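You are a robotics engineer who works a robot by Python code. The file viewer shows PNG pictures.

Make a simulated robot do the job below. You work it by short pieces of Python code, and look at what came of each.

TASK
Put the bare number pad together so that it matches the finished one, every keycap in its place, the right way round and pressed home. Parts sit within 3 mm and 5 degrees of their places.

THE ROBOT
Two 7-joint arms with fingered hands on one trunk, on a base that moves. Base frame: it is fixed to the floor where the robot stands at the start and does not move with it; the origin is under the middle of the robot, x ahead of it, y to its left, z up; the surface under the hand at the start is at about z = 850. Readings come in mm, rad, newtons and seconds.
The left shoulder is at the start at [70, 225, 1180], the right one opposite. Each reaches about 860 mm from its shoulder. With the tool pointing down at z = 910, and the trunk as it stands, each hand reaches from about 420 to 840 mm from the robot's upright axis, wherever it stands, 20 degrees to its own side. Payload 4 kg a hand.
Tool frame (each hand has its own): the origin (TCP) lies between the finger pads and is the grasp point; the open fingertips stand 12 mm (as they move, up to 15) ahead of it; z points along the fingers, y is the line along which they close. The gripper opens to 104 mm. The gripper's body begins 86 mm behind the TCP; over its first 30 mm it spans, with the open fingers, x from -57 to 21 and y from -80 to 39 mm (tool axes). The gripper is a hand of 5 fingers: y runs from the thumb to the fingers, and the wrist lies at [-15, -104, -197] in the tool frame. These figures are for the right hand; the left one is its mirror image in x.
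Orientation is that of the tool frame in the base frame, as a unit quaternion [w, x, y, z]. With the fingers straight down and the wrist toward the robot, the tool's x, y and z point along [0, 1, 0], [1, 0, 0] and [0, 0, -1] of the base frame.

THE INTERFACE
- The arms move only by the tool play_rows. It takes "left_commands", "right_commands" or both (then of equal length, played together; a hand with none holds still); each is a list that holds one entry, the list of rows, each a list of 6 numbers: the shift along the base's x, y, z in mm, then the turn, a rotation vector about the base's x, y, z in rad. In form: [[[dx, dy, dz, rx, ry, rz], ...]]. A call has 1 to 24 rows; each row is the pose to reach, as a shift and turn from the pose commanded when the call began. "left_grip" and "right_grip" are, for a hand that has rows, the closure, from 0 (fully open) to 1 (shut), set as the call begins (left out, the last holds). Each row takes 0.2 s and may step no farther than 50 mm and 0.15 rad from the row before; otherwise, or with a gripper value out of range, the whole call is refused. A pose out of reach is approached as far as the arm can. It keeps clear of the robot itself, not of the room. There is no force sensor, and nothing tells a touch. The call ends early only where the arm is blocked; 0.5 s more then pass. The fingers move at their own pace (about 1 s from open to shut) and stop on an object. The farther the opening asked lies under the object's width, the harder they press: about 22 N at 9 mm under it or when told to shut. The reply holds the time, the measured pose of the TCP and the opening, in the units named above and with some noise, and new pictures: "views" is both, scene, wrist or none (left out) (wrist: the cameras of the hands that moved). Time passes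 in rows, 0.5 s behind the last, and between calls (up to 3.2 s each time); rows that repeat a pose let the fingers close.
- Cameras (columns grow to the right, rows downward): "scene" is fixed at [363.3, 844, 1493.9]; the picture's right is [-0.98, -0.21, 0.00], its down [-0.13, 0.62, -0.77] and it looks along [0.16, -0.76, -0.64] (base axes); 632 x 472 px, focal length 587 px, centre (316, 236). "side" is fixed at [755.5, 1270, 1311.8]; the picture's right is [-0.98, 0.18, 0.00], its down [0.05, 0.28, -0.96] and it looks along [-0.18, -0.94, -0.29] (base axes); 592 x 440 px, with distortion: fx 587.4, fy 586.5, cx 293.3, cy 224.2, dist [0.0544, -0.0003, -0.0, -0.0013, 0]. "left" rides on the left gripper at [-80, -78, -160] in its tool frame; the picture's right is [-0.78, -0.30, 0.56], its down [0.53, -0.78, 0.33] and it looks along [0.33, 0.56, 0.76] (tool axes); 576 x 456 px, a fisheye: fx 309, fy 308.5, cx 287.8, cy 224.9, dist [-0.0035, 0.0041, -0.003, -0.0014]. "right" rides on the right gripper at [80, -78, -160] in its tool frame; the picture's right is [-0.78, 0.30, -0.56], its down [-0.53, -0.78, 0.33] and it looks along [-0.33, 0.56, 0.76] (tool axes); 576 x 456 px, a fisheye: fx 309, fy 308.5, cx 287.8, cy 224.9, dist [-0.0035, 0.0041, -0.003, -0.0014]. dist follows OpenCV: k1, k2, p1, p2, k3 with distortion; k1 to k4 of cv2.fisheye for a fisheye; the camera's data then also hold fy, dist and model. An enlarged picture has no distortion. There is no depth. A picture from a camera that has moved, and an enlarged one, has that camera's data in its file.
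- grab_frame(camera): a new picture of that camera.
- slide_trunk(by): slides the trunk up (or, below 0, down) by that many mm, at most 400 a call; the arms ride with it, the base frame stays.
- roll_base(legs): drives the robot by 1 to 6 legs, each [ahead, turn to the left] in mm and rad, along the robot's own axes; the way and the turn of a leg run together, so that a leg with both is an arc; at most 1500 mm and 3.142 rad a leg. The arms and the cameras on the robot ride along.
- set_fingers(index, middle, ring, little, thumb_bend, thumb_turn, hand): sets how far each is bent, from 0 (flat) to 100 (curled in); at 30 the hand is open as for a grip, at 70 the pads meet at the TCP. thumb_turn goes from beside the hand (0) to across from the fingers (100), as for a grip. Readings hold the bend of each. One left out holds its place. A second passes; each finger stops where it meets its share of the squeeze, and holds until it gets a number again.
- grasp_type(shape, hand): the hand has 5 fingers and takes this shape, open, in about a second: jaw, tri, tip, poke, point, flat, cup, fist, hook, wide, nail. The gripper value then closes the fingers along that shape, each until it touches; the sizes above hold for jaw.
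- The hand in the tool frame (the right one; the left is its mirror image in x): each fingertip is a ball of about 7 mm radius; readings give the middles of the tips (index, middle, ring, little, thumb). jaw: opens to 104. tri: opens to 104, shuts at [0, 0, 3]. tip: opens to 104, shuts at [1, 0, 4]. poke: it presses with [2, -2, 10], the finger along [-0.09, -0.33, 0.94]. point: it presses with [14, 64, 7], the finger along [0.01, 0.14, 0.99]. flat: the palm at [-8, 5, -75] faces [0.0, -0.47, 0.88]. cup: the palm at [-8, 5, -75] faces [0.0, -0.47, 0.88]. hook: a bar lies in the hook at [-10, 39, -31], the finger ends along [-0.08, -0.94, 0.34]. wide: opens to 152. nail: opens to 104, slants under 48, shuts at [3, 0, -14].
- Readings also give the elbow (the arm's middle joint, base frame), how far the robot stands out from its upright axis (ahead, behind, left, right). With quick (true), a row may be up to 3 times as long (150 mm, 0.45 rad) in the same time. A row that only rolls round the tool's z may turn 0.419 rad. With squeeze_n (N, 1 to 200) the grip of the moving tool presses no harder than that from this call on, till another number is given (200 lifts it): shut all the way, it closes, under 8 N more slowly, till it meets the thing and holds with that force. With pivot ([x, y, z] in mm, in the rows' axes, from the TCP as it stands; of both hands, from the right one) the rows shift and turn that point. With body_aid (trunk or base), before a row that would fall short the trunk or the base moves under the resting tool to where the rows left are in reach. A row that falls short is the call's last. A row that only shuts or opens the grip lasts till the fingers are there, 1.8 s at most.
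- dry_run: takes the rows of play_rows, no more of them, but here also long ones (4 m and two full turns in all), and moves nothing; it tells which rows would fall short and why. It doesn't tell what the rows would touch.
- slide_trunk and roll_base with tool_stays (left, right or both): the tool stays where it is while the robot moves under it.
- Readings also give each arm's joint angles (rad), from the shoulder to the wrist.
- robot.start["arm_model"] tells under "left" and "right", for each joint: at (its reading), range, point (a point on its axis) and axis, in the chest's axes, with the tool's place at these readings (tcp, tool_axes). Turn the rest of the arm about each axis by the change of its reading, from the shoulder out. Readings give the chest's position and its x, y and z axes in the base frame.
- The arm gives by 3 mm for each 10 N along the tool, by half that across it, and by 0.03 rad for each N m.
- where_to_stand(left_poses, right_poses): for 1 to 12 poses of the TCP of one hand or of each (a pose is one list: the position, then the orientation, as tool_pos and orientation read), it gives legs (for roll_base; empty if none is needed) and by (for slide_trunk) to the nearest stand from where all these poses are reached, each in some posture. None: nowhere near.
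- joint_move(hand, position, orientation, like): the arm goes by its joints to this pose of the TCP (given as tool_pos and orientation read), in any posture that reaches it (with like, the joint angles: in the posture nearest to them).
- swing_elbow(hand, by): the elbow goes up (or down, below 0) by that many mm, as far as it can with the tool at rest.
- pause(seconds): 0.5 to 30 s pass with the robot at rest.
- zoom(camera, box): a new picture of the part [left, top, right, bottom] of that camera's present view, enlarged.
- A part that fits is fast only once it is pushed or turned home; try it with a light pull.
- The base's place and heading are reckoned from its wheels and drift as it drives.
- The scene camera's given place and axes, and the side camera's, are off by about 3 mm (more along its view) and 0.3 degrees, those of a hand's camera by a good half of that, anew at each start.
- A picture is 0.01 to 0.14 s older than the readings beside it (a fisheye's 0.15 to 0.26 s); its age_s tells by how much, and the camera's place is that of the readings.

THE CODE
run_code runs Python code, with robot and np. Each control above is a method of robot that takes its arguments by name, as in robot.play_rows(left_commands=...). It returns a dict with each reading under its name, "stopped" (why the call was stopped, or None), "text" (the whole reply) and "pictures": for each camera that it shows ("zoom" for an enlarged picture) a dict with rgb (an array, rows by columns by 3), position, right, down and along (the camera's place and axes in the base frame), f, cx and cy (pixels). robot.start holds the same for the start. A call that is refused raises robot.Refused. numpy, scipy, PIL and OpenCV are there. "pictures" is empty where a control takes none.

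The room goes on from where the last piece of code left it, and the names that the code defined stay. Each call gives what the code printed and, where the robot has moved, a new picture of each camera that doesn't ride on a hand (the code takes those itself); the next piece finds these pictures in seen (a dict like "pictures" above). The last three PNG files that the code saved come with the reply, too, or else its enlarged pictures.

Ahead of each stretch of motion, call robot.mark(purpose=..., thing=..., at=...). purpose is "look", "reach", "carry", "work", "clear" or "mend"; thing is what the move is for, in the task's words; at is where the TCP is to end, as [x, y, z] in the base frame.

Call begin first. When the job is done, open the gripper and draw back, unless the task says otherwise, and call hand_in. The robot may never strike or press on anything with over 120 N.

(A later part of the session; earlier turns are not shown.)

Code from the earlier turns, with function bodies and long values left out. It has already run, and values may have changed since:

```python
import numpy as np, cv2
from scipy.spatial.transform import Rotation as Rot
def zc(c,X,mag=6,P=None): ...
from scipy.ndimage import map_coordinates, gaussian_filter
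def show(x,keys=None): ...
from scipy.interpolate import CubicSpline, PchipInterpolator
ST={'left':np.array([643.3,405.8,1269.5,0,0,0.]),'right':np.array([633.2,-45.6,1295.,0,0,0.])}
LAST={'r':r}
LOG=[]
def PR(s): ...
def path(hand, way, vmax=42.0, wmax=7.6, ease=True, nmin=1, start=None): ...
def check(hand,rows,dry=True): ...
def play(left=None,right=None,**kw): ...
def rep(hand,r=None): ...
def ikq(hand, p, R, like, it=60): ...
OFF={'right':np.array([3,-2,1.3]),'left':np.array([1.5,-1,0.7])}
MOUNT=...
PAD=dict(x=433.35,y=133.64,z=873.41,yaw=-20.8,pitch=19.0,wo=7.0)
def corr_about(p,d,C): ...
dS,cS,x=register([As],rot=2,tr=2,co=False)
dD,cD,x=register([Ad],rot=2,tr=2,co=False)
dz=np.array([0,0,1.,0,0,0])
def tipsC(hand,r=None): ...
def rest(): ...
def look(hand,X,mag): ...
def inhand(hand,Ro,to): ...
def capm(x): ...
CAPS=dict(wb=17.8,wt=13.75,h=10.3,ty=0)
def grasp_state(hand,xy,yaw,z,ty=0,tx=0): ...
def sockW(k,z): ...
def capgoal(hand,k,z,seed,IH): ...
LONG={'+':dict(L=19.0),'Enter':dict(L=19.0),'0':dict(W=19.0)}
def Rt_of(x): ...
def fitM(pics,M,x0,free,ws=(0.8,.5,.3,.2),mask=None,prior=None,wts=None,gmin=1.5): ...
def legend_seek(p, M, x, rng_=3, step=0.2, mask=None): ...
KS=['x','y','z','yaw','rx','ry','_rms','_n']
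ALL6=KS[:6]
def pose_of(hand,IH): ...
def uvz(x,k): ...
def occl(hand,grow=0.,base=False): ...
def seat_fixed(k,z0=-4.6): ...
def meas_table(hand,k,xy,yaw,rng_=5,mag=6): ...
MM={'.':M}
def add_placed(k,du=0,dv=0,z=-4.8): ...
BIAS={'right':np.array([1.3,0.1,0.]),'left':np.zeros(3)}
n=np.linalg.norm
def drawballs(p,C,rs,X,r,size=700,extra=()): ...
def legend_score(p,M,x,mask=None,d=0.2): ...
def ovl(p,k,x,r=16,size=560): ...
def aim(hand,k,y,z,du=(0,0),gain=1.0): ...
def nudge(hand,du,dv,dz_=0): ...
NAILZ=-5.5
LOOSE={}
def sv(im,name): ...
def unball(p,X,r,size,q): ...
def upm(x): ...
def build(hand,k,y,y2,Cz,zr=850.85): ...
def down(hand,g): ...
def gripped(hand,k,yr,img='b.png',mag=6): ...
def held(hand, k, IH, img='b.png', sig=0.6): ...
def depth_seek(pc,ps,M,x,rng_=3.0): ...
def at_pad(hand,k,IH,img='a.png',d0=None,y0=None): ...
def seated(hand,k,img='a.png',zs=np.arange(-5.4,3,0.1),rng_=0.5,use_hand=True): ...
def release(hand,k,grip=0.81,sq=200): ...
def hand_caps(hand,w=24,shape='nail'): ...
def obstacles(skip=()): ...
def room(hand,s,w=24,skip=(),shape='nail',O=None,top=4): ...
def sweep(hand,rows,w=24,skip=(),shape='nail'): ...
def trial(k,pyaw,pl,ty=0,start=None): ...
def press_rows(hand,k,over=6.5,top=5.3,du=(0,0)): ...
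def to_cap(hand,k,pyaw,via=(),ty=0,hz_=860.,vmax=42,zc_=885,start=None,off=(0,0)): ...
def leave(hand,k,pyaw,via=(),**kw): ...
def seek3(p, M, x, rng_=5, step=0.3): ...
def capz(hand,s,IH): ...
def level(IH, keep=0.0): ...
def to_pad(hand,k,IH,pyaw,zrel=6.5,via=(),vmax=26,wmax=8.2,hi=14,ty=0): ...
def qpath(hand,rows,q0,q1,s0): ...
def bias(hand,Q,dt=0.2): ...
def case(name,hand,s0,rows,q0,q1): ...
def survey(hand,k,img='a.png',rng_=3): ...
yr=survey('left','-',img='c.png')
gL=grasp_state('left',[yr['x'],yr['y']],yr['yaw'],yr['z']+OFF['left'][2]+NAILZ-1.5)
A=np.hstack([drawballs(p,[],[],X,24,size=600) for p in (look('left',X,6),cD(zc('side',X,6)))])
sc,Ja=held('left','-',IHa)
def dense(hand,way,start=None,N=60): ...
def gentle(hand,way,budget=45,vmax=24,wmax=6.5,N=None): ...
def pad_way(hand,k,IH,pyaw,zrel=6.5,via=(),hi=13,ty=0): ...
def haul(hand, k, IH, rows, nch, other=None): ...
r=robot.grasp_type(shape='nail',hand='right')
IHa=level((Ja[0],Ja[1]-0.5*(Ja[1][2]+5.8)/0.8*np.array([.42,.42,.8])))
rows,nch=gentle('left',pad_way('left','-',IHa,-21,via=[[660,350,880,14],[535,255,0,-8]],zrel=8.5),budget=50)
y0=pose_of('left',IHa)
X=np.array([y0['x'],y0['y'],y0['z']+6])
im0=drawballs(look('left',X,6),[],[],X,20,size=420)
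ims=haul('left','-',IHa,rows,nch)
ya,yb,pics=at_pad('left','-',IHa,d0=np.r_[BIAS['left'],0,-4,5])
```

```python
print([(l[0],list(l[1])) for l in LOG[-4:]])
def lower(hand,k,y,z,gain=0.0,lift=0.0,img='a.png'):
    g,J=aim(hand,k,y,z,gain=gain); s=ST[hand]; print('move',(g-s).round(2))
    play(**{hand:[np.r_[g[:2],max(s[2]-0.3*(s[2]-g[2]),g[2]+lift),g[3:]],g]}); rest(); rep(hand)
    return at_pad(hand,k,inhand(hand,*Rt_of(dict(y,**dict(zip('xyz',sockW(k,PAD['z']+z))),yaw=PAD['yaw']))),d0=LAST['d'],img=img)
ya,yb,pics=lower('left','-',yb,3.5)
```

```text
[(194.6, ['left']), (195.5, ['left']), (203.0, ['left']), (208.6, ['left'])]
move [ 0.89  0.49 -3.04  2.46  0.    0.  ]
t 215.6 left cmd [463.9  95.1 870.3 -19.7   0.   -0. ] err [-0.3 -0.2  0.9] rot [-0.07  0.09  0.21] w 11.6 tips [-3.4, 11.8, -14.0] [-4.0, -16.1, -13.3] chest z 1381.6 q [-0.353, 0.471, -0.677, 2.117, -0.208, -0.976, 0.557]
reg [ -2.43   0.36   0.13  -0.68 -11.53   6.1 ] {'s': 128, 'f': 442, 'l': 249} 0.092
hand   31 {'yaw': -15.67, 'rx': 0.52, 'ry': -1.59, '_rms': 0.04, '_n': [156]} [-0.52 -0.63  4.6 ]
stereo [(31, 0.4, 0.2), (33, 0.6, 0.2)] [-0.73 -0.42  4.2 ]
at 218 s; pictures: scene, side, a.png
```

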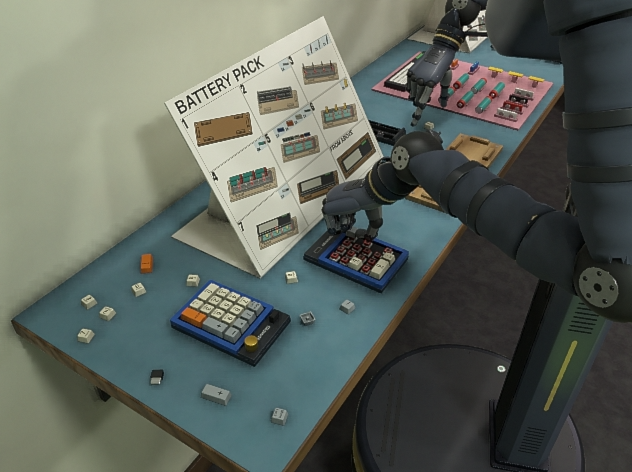

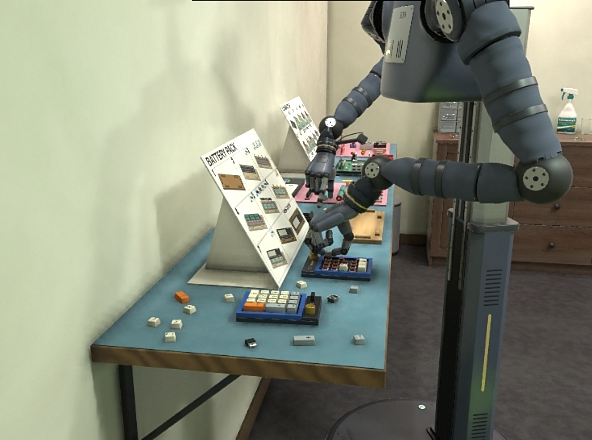

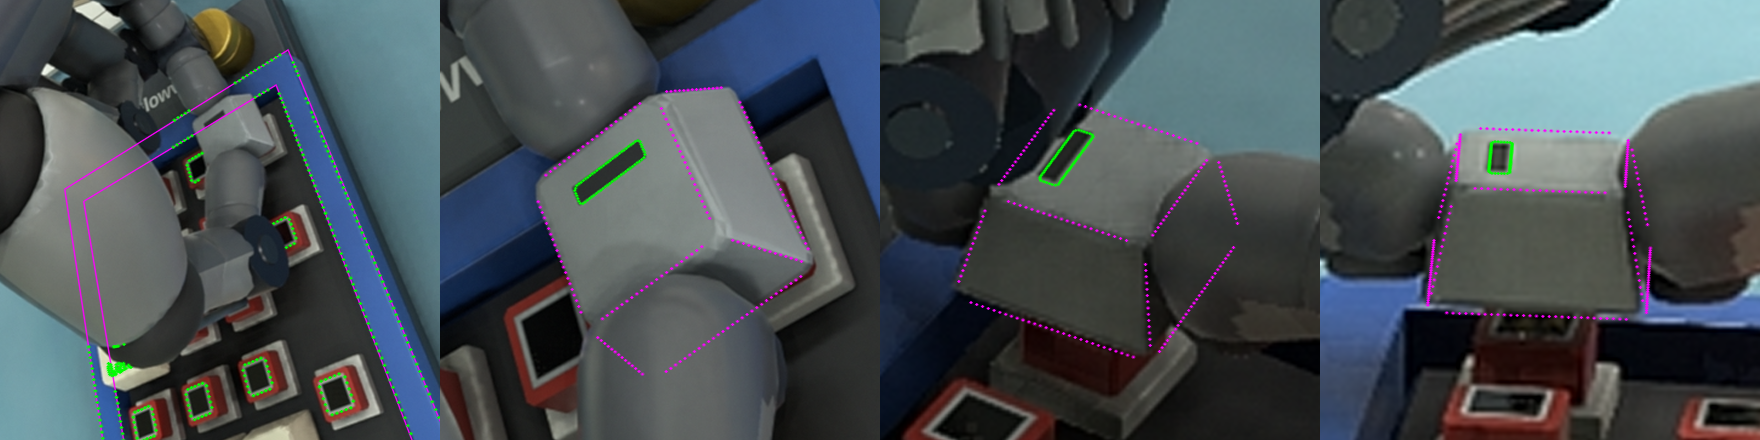

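```python
J=inhand('left',*Rt_of(yb)); play(left=[ST['left']],squeeze_n=4); rep('left'); ya,yb,pics=at_pad('left','-',J,d0=LAST['d'])
```

```text
t 220.2 left cmd [463.9  95.1 870.3 -19.7   0.   -0. ] err [-0.2 -0.1  0.9] rot [-0.07  0.09  0.21] w 12.2 tips [-3.0, 12.3, -14.0] [-2.3, -14.8, -13.8] chest z 1381.6 q [-0.353, 0.471, -0.677, 2.117, -0.208, -0.976, 0.557]
reg [ -2.31   0.65   0.11  -0.59 -11.43   6.78] {'s': 127, 'f': 432, 'l': 238} 0.099
hand   20 {'yaw': -21.93, 'rx': 0.24, 'ry': -0.58, '_rms': 0.03, '_n': [154]} [-1.8  -0.48  4.78]
stereo [(18, 0.5, 0.4), (33, 0.7, 0.4)] [-2.11 -0.18  4.23]
at 222 s; pictures: scene, side, a.png
```

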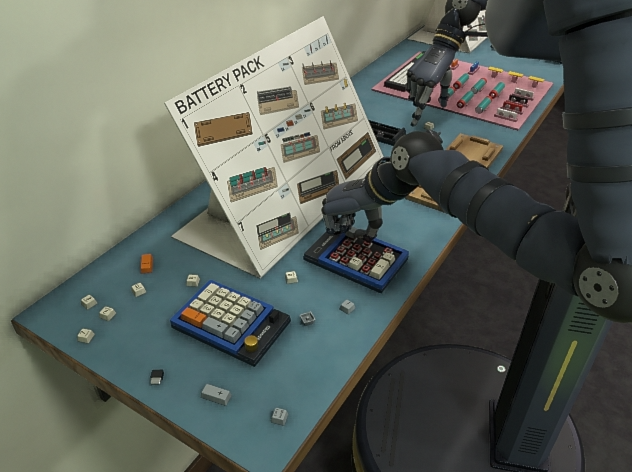

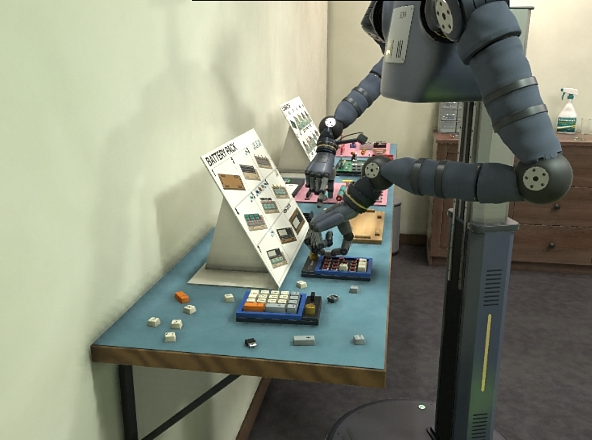

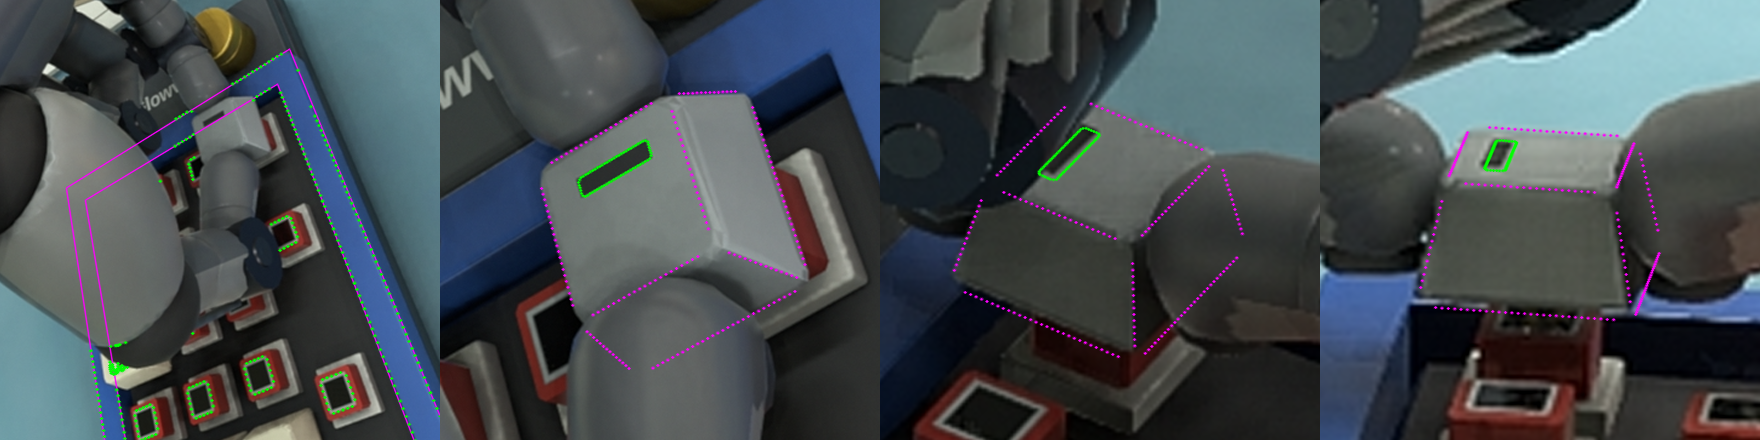

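```python
J=inhand('left',*Rt_of(yb)); ims=[]
for i in range(2):
    r=rest(); print(r['t'],r['left_bend'],r['left_fingertips'],r['right_bend']); held('left','-',J,img=None); X=sockW('-',890); ims.append(drawballs(cD(zc('side',X,6)),[],[],X,55,size=800))
sv(np.hstack(ims),'b.png'); ya,yb,pics=at_pad('left','-',J,d0=LAST['d'])
```

```text
224.7 [73.0, 99.0, 100.0, 100.0, 50.0, 100.0] [[-3.0, 12.3, -14.0], [8.5, -3.4, -56.3], [25.2, -4.6, -62.6], [36.8, -7.1, -68.0], [-3.0, -15.6, -15.3]] [31.0, 93.0, 95.0, 96.0, 35.0, 97.0]
held 29 {'x': 461.34, 'y': 93.93, 'z': 878.55, 'yaw': -17.1, 'rx': -2.36, 'ry': -0.63, '_rms': 0.04, '_n': [160]} [-4.82 -2.09 -6.31] w 13.5
226.0 [73.0, 99.0, 100.0, 100.0, 50.0, 100.0] [[-3.0, 12.3, -14.0], [8.5, -3.4, -56.3], [25.2, -4.6, -62.6], [36.8, -7.1, -68.0], [-3.0, -15.6, -15.3]] [31.0, 93.0, 95.0, 96.0, 35.0, 97.0]
held 28 {'x': 461.36, 'y': 93.93, 'z': 878.52, 'yaw': -17.1, 'rx': -2.34, 'ry': -0.72, '_rms': 0.04, '_n': [161]} [-4.81 -2.07 -6.28] w 13.5
reg [ -2.14   0.58  -0.06  -0.13 -10.45   6.7 ] {'s': 124, 'f': 444, 'l': 247} 0.094
hand   38 {'yaw': -20.28, 'rx': -0.12, 'ry': -0.67, '_rms': 0.03, '_n': [156]} [-1.3  -0.09  5.03]
stereo [(16, 0.5, 0.2), (33, 0.7, 0.2)] [-1.57  0.16  4.55]
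at 230 s; pictures: scene, side, b.png, a.png
```

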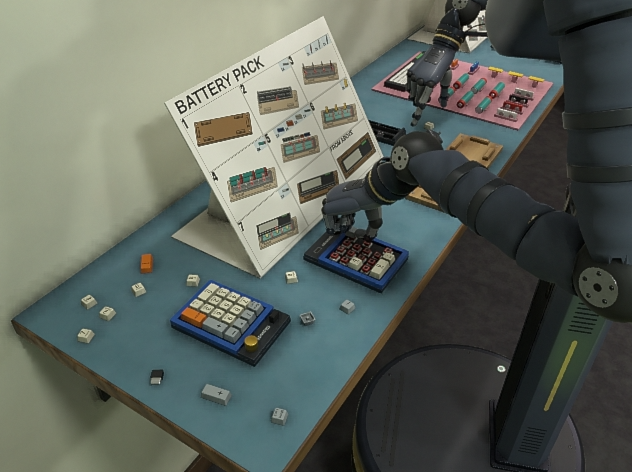

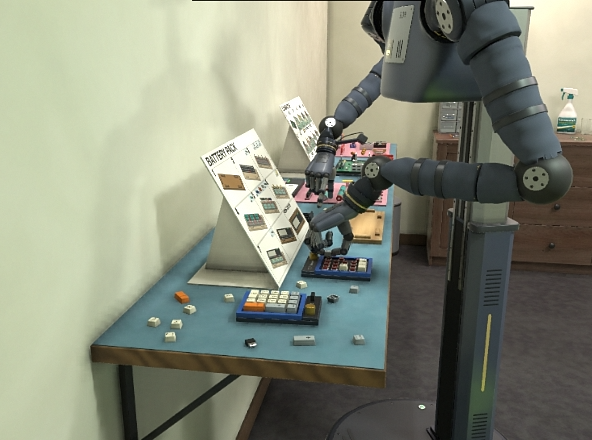

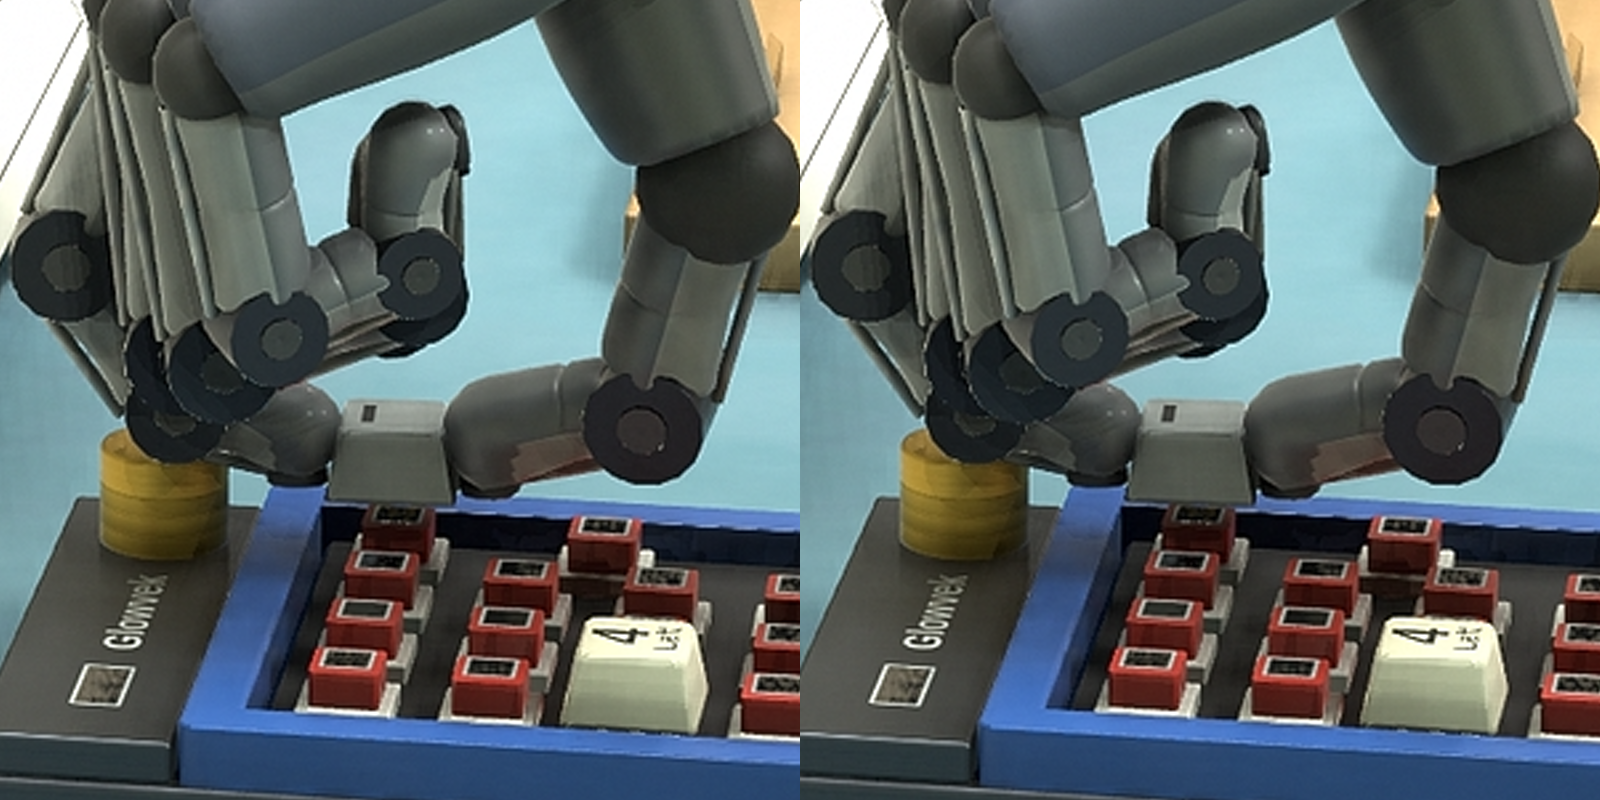

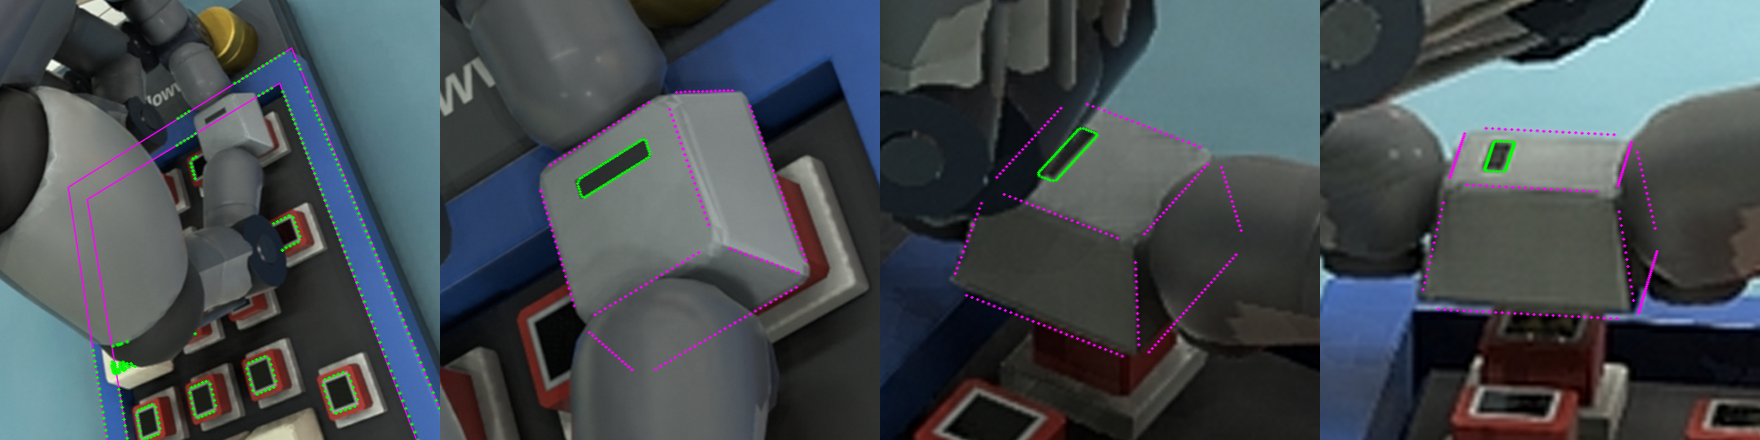

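```python
X=np.array([yb['x'],yb['y'],yb['z']+5]); P_=[look('left',X,6) for i in range(4)]; mk=occl('left')
for p in P_:
    pc=corr_about(p,LAST['d'],X); y_,sc=legend_seek(pc,MM['-'],ya,rng_=2,step=.1); y_=fitM([pc],MM['-'],y_,ALL6,mask=mk); print(round(float(sc)),show(y_,KS[3:]),uvz(y_,'-'))
sv(np.hstack([drawballs(p,[],[],X,20,size=480) for p in P_]),'a.png')
```

```text
40 {'yaw': -20.11, 'rx': -0.51, 'ry': -0.34, '_rms': 0.03, '_n': [155]} [-1.32 -0.15  5.05]
40 {'yaw': -20.13, 'rx': -0.48, 'ry': -0.39, '_rms': 0.03, '_n': [155]} [-1.32 -0.15  5.05]
40 {'yaw': -20.07, 'rx': -0.59, 'ry': -0.32, '_rms': 0.03, '_n': [155]} [-1.32 -0.16  5.05]
40 {'yaw': -20.15, 'rx': -0.45, 'ry': -0.38, '_rms': 0.03, '_n': [155]} [-1.31 -0.14  5.05]
at 232 s; pictures: a.png
```

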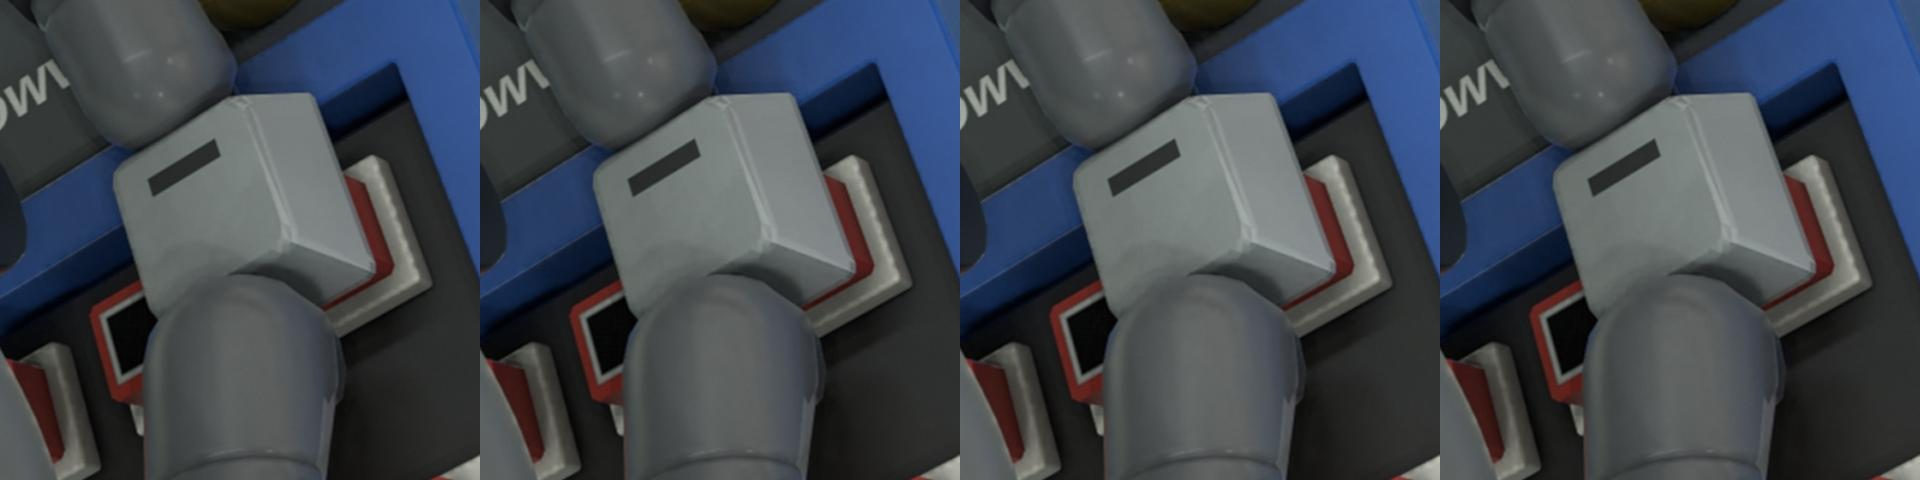

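```python
def again(hand,k,y,du,dv,dz_=0,img='a.png'):
    J=inhand(hand,*Rt_of(y)); play(**{hand:[nudge(hand,du,dv,dz_)]}); rest(); rep(hand); return at_pad(hand,k,J,d0=LAST['d'],img=img)
ya,yb,pics=again('left','-',ya,1.5,0.1,0.0)
```

```text
t 235.1 left cmd [463.5  93.6 870.3 -19.7   0.   -0. ] err [-0.5  0.7  0. ] rot [-0.19 -0.13  0.37] w 12.8 tips [-3.0, 12.3, -14.0] [-3.0, -15.6, -15.3] chest z 1381.6 q [-0.353, 0.468, -0.679, 2.114, -0.211, -0.974, 0.557]
reg [ -1.72   0.9   -0.17  -0.87 -11.16   6.65] {'s': 123, 'f': 441, 'l': 250} 0.095
hand   40 {'yaw': -20.43, 'rx': 1.04, 'ry': -0.68, '_rms': 0.03, '_n': [155]} [-0.21  0.21  4.97]
stereo [(15, 0.7, 0.5), (33, 1.1, 0.5)] [-0.65  0.63  4.17]
at 237 s; pictures: scene, side, a.png
```

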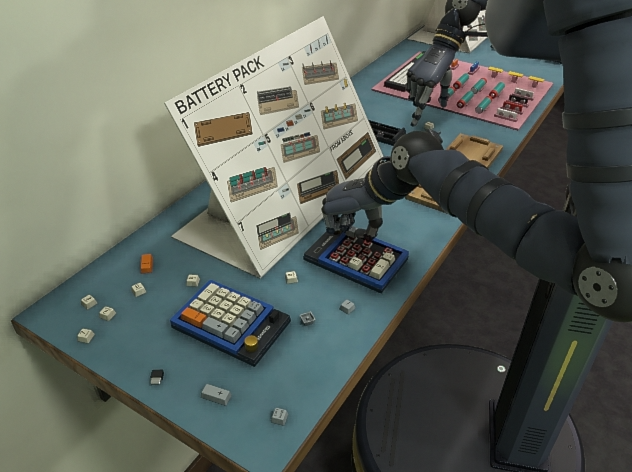

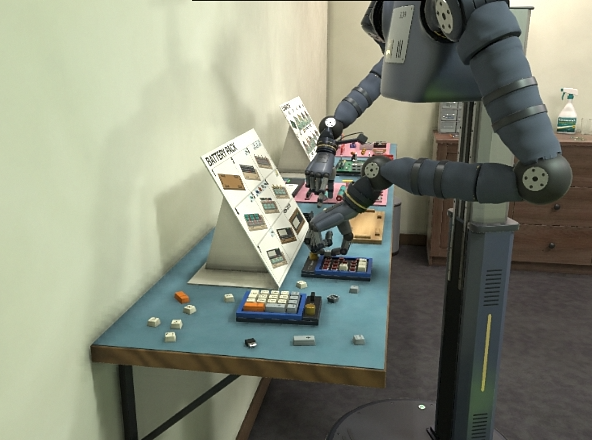

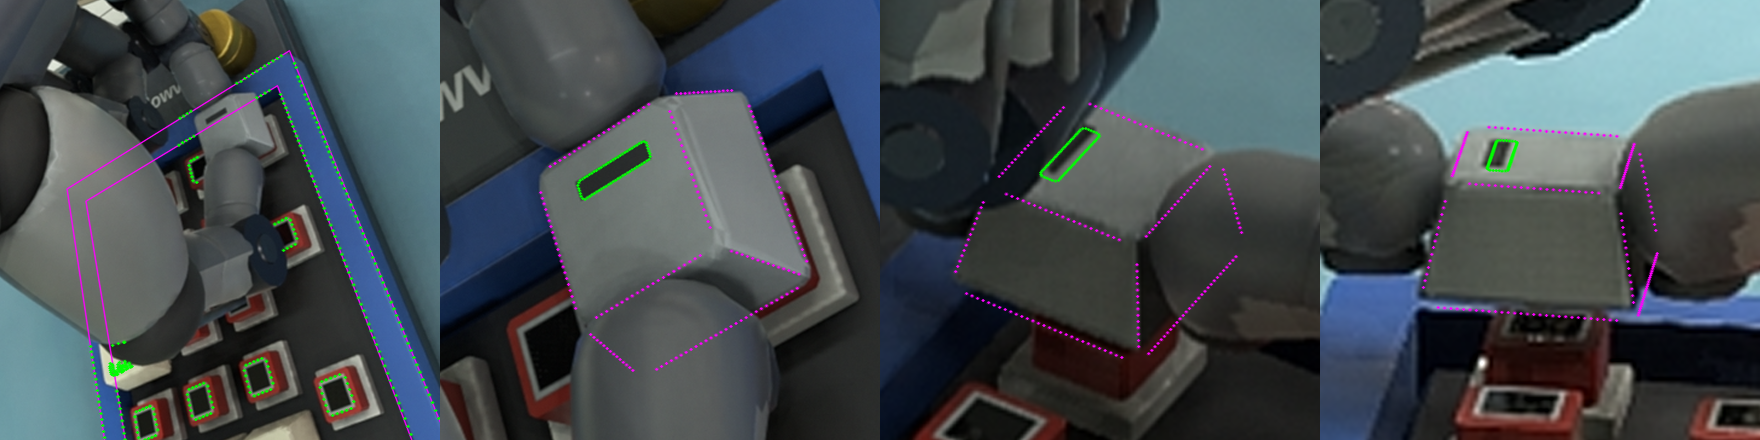

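```python
def depth_seek(pc,ps,M,x,rng_=3.0,wa=0.7):
    t=np.array([x['x'],x['y'],x['z']+10]); v=t-pc['position']; v/=n(v); ss=np.arange(-rng_,rng_+.01,0.1); aa=np.arange(-0.9,0.91,0.1); info=[]; A=[];b=[]
    hb=np.array([np.cross(v,[0,0,1.])/n(np.cross(v,[0,0,1.])),np.cross(v,np.cross(v,[0,0,1.]))/n(np.cross(v,[0,0,1.]))]); A+=[hb[0]/0.3,hb[1]/0.3,v/1.2]; b+=[0,0,0]
    for p2 in ps:
        u=t-p2['position']; u/=n(u); l=np.cross(u,v); l/=n(l); m=np.cross(l,u)
        Sx=np.array([[legend_score(p2,M,dict(x,**dict(zip('xyz',t-[0,0,10]+s*v+a*l))))[0] for a in aa] for s in ss]); Sx=gaussian_filter(Sx,1.0,mode='nearest')
        i,j=np.unravel_index(Sx.argmax(),Sx.shape); info.append((round(float(Sx.max())),round(float(ss[i]),1),round(float(aa[j]),1)))
        if Sx.max()>11 and 0<i<len(ss)-1 and 0<j<len(aa)-1:
            e=ss[i]*v+aa[j]*l; sg=0.2*max(1,25/Sx.max()); A+=[l/sg,m/sg]; b+=[e@l/sg,e@m/sg]
    e=np.linalg.lstsq(np.array(A),np.array(b),rcond=None)[0]
    return dict(x,**dict(zip('xyz',t-[0,0,10]+e))),info,(len(A)>3)
yb,info,s=depth_seek(pics[0],pics[1:],MM['-'],ya); e=uvz(yb,'-'); print(info,e)
ya,yb,pics=again('left','-',yb,-e[0]*0.9,-e[1]*1.25,-0.3)
```

```text
[(14, 0.7, 0.5), (32, 1.0, 0.5)] [-0.55  0.94  4.39]
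t 240.3 left cmd [462.2  93.6 870.  -19.7   0.   -0. ] err [0.  0.4 0.9] rot [-0.03 -0.16  0.27] w 13.0 tips [-3.0, 12.3, -14.0] [-3.0, -15.6, -15.3] chest z 1383.0 q [-0.346, 0.478, -0.693, 2.114, -0.218, -0.976, 0.576]
reg [ -1.42   0.39  -0.13  -0.4  -12.04   6.59] {'s': 128, 'f': 438, 'l': 252} 0.092
hand   40 {'yaw': -21.2, 'rx': -0.68, 'ry': -1.01, '_rms': 0.03, '_n': [156]} [-0.45  0.41  3.03]
stereo [(15, -1.6, -0.2), (31, -1.4, -0.2)] [ 0.21 -0.31  4.06]
at 242 s; pictures: scene, side, a.png
```

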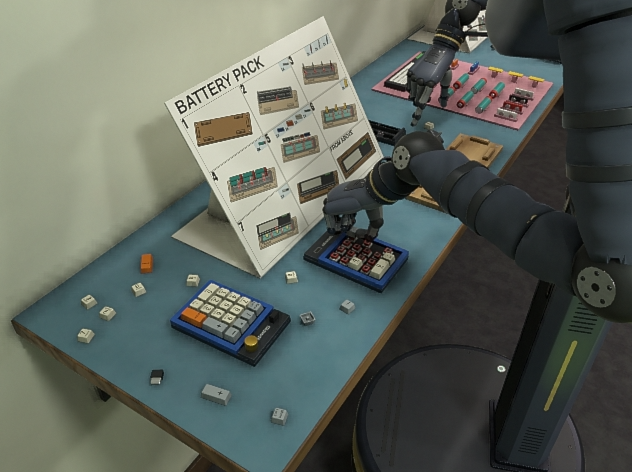

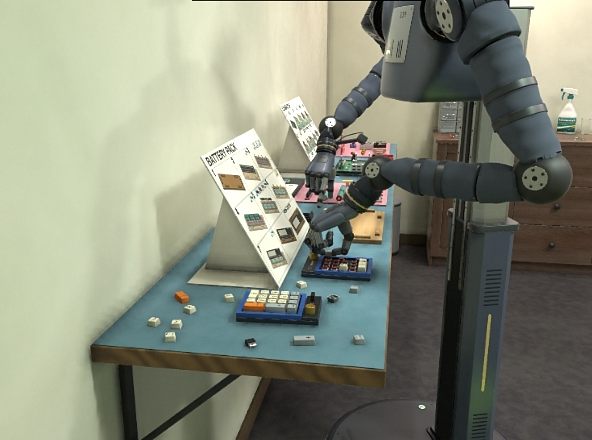

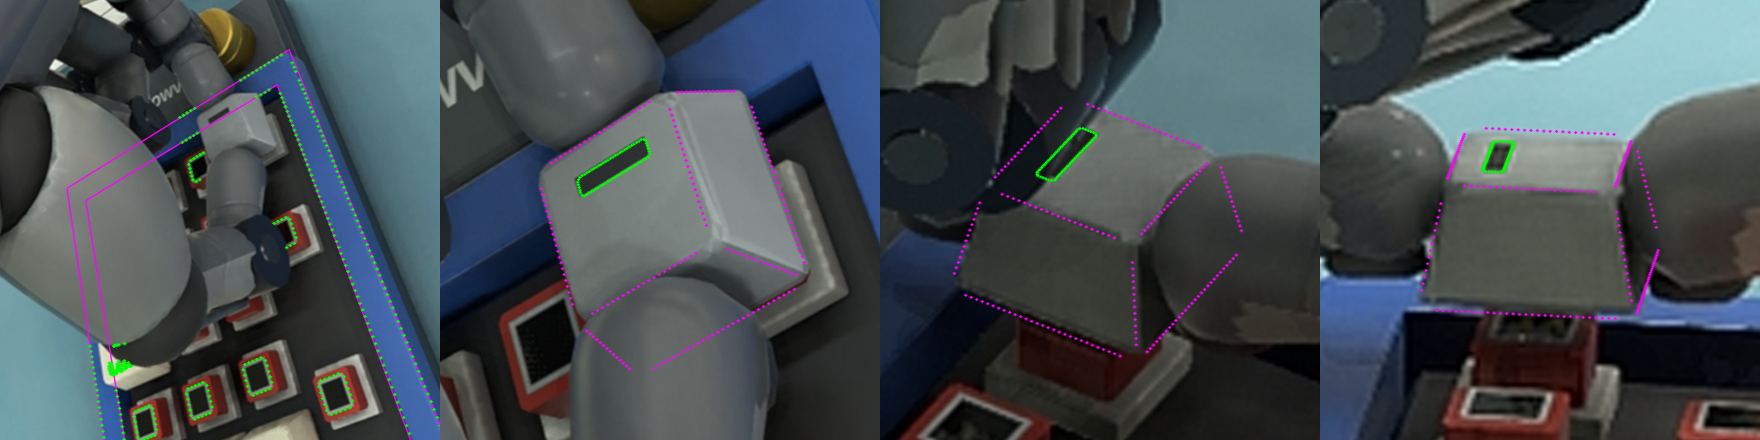

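```python
x,ps=release('left','-',grip=0.82,sq=4)
```

```text
t 244.0 left cmd [462.2  93.6 870.  -19.7   0.   -0. ] err [-1.2 -0.3  0.6] rot [0.   0.   0.21] w 17.7 tips [-3.2, 15.0, -14.2] [-3.0, -17.3, -15.1] chest z 1383.0 q [-0.347, 0.478, -0.693, 2.114, -0.218, -0.974, 0.576]
reg [ -2.24   0.57  -0.09  -1.15 -12.53   5.95] {'s': 132, 'f': 474, 'l': 240} 0.092
legend [40. 33. 34.] [-0.5   0.25 -5.1 ]
at 245 s; pictures: scene, side, a.png
```

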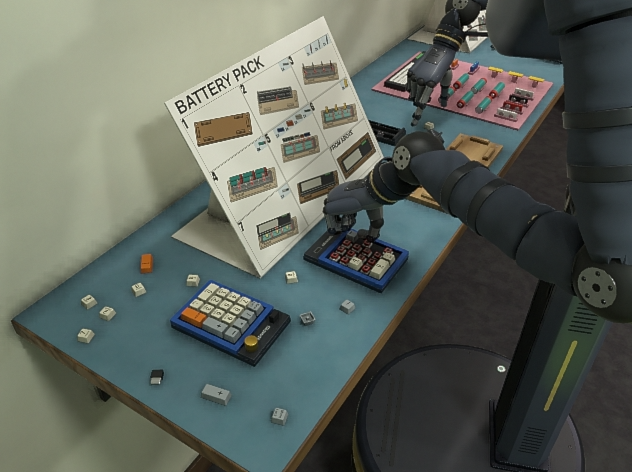

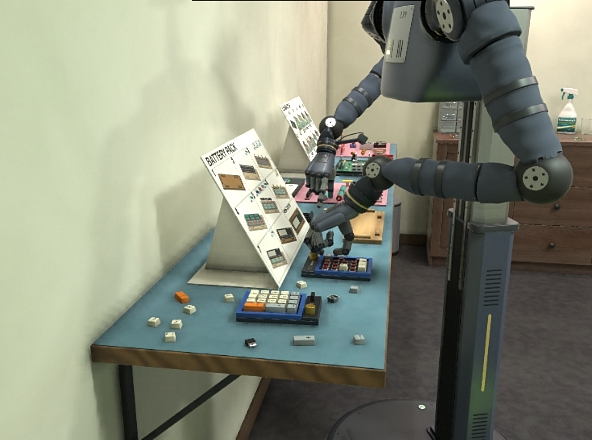

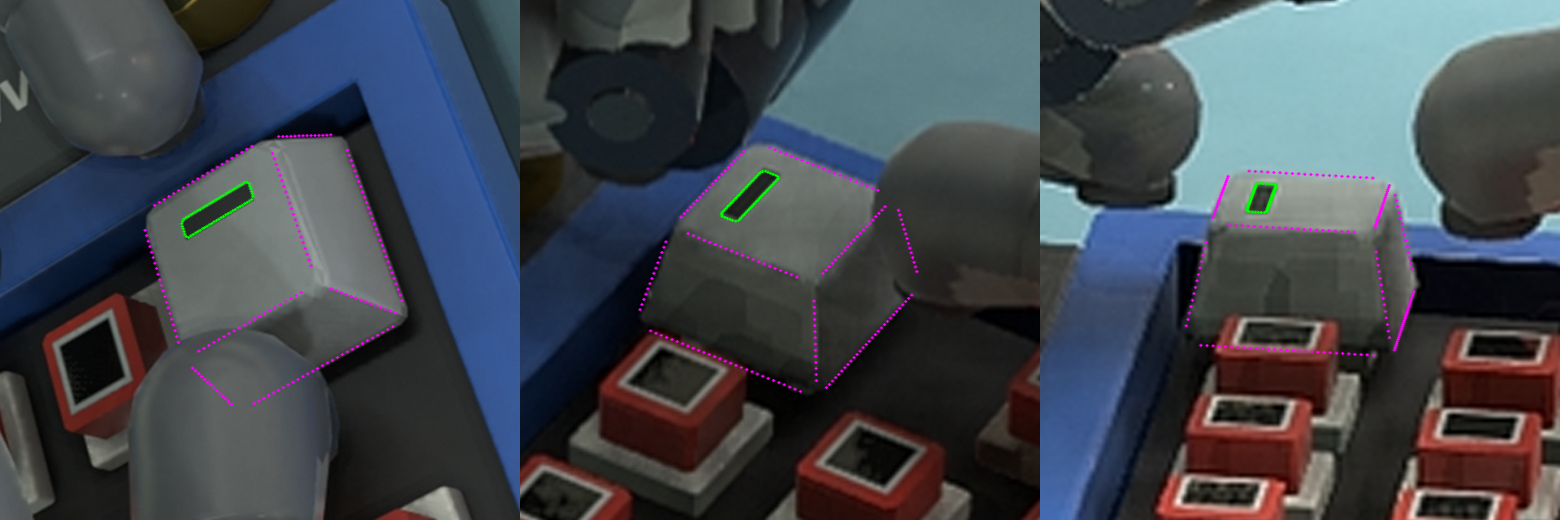

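```python
def do_press(hand,k,**kw):
    g,up_,pr=press_rows(hand,k,**kw); robot.mark(purpose='work',thing='keycap '+k,at=[float(v) for v in g[:3]])
    if up_ is not None: play(**{hand:up_},squeeze_n=200)
    play(**{hand:pr,hand+'_grip':0.97},squeeze_n=200); rep(hand); add_placed(k)
# take the mean of the registrations into the left camera's mount
Rr=Rot.from_rotvec(np.array([-0.5,-8.0,5.5])/1000).as_matrix(); pos,R=PR(ST['left']); m_,Rm=MOUNT['left']; Xc=np.array([0,0,-5.])
Rt_=R.T@Rr@R; MOUNT['left']=(Xc+Rt_@(m_-Xc),Rm@Rt_.T); LAST['d'][3:]=0
for a in [('+',-188,-21),('Num',-184,-21),('8',-3,-31),('9',25,-21)]: trial(*a)
LOOSE['1']=dict(x=357.5,y=-346.8,z=850.85,yaw=-30,rx=0,ry=0,**CAPS)
y,y2,Cz=meas_table('right','1',[357.5,-346.8],-30,rng_=5); LOOSE['1'].update(x=y['x'],y=y['y'],yaw=y['yaw'])
gR=grasp_state('right',[y['x'],y['y']],y['yaw']+90,859); rr=np.array([ST['right'],ST['right'],ST['right']+0.2*(gR-ST['right']),ST['right']+0.6*(gR-ST['right']),gR+2*dz,gR]); print(check('right',rr))
do_press('left','-')
rl=leave('left','Num',LOOSE['Num']['yaw']-360,via=[[470,260,895,-95]]); print(check('left',rl),sweep('left',rl,28))
```

```text
+ -188 -21 0 [(-1.0, 'seated .'), (0.1, 'pad keys')] left hand would fall short: row 5 (row 5: joint 7 at its end (1 is at the shoulder); short by 6.0 mm and 0.0 rad; another posture of the arm reaches the last pose; with body_aid the robot looks for a place from which the rows are in reach)
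Num -184 -21 0 [(-2.0, 'seated 4'), (0.1, 'pad keys')] every row is in reach
8 -3 -31 0 [(-2.2, 'seated 4'), (0.1, 'pad keys')] every row is in reach
9 25 -21 0 [(0.1, 'pad keys'), (2.9, 'seated .')] every row is in reach
1 {'x': 358.31, 'y': -345.63, 'yaw': -27.99, '_rms': 0.05, '_n': [101]} free z 851.18 0.048
rows 6 sign 127 wall 202 wrist 381..404 | every row is in reach
t 251.4 left cmd [461.6  92.8 864.8 -19.7   0.   -0. ] err [-0.7 -2.7  5.4] rot [-0.36 -0.68  0.37] w 3.8 tips [-4.1, 8.4, -15.5] [-3.2, -8.8, -15.5] chest z 1383.8 q [-0.351, 0.471, -0.693, 2.108, -0.23, -0.962, 0.579]
rows 26 sign 46 wall 274 wrist 326..517 | every row is in reach [(-4.0, 'pad knob', 0), (1.6, 'pad keys', 0), (4.9, 'seated -', 0), (5.2, 'pad frame', 0)]
at 252 s; pictures: scene, side, 1145_zoom.png
```

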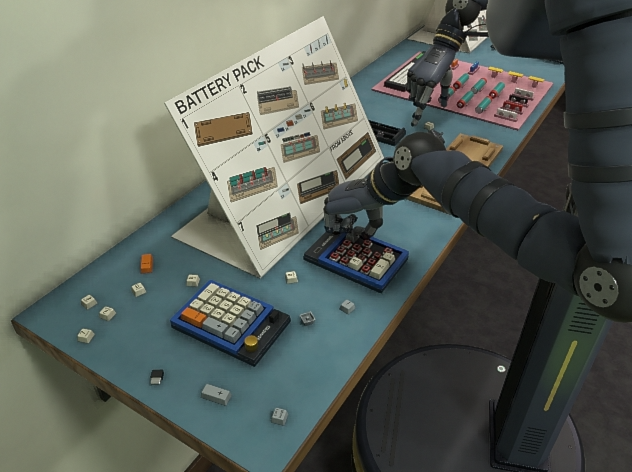

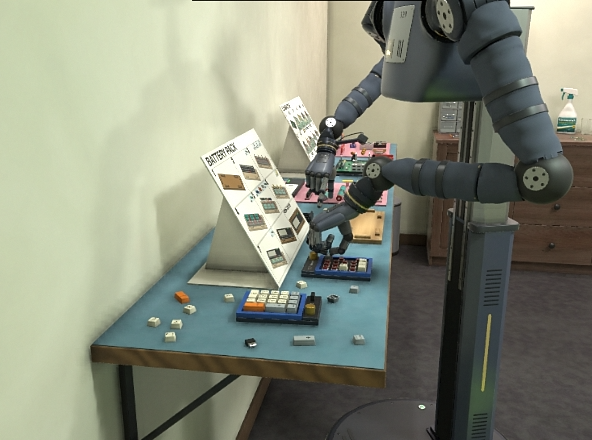

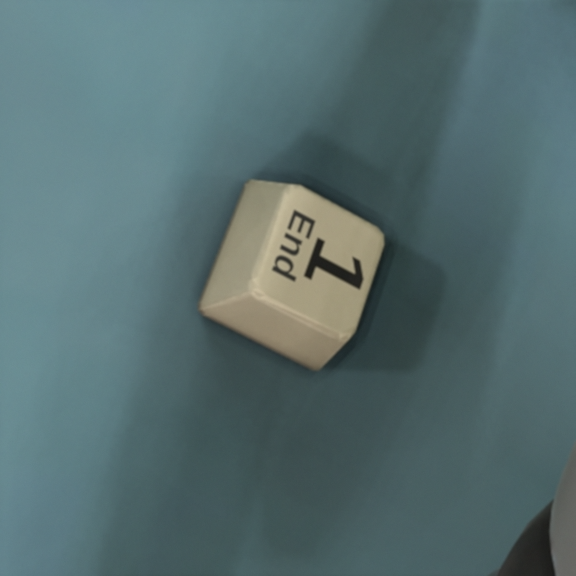

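```python
def to_cap(hand,k,pyaw,via=(),ty=0,hz_=860.,vmax=44,wmax=8.3,zc_=885,start=None,off=(0,0)):
    x=LOOSE[k]; R,t=Rt_of(x); g=grasp_state(hand,(t+R@[off[0],off[1],0])[:2],pyaw,hz_,ty); s=ST[hand] if start is None else start
    first=np.array(via[0]) if len(via) else np.r_[g[:2],zc_,g[3]]; last=np.array(via[-1]) if len(via) else s[:4]
    f=min(.2,14/n(first[:2]-s[:2])); f2=min(.2,14/n(last[:2]-g[:2]))
    w=[np.r_[s[:2]+f*(first[:2]-s[:2]),max(s[2]+8,zc_-5),s[3]+f*(first[3]-s[3]),s[4:]]]+[np.r_[v[:2],v[2] or zc_,v[3],g[4]/2,0] for v in via]+[np.r_[g[:2]+f2*(last[:2]-g[:2]),zc_-8,g[3]+f2*(last[3]-g[3]),g[4:]]]
    return np.vstack([path(hand,w+[g+3*dz],vmax=vmax,wmax=wmax,start=start),[g]])
rl=leave('left','Num',LOOSE['Num']['yaw']-360,via=[[470,260,895,-100]]); print(check('left',rl),sweep('left',rl,28))
assert len(rl)<=24
rr=np.vstack([[ST['right']]*6,path('right',[gR+6*dz,gR],vmax=8)])
robot.mark(purpose='reach',thing='keycap Num and keycap 1',at=[float(v) for v in rl[-1][:3]])
play(left=rl,right=rr,left_grip=0.74,right_grip=0.74); rest(); rep('left'); rep('right')
yrN=survey('left','Num'); yr1=survey('right','1',img='b.png'); x,ps=seated('left','-',use_hand=False,img='c.png'); seat_fixed('-');
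```

```text
rows 24 sign 46 wall 275 wrist 335..517 | every row is in reach [(-4.0, 'pad knob', 0), (1.6, 'pad keys', 0), (4.9, 'seated -', 0), (5.2, 'pad frame', 0)]
t 259.6 left cmd [ 492.6  436.1  860.  -183.8    0.     0. ] err [-0.5 -0.3  0.9] rot [-0.23  0.25  0.03] w 29.6 tips [-1.3, 21.1, -13.5] [-1.4, -21.7, -14.5] chest z 1382.6 q [0.642, 1.03, -1.285, 1.386, 1.386, -1.6, -2.862]
t 259.6 right cmd [ 363.3 -349.8  859.    62.     0.     0. ] err [-0.2  0.3  1.5] rot [ 0.17  0.19 -0.02] w 26.8 tips [2.4, 20.9, -14.0] [2.0, -22.3, -14.3] chest z 1382.6 q [-0.97, 0.988, 0.094, 1.902, -1.47, 0.585, 1.667]
Num {'x': 496.57, 'y': 441.32, 'yaw': 176.43, '_rms': 0.04, '_n': [82]} free z 849.75 0.083
fixed cameras {'x': 494.65, 'y': 441.58, 'z': 850.99, 'yaw': 176.24} -> hand {'x': 496.26, 'y': 441.12, 'z': 850.76, 'yaw': 176.29} legend points 363
1 {'x': 356.33, 'y': -345.77, 'yaw': -27.71, '_rms': 0.1, '_n': [81]} free z 848.63 0.057
fixed cameras {'x': 358.31, 'y': -345.63, 'z': 850.85, 'yaw': -27.99} -> hand {'x': 357.17, 'y': -345.36, 'z': 849.86, 'yaw': -28.14} legend points 266
legend [-0.  6.] [-0.    0.25  2.5 ]
- height over the frame foot 6.9
at 260 s; pictures: scene, side, a.png, b.png, c.png
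```

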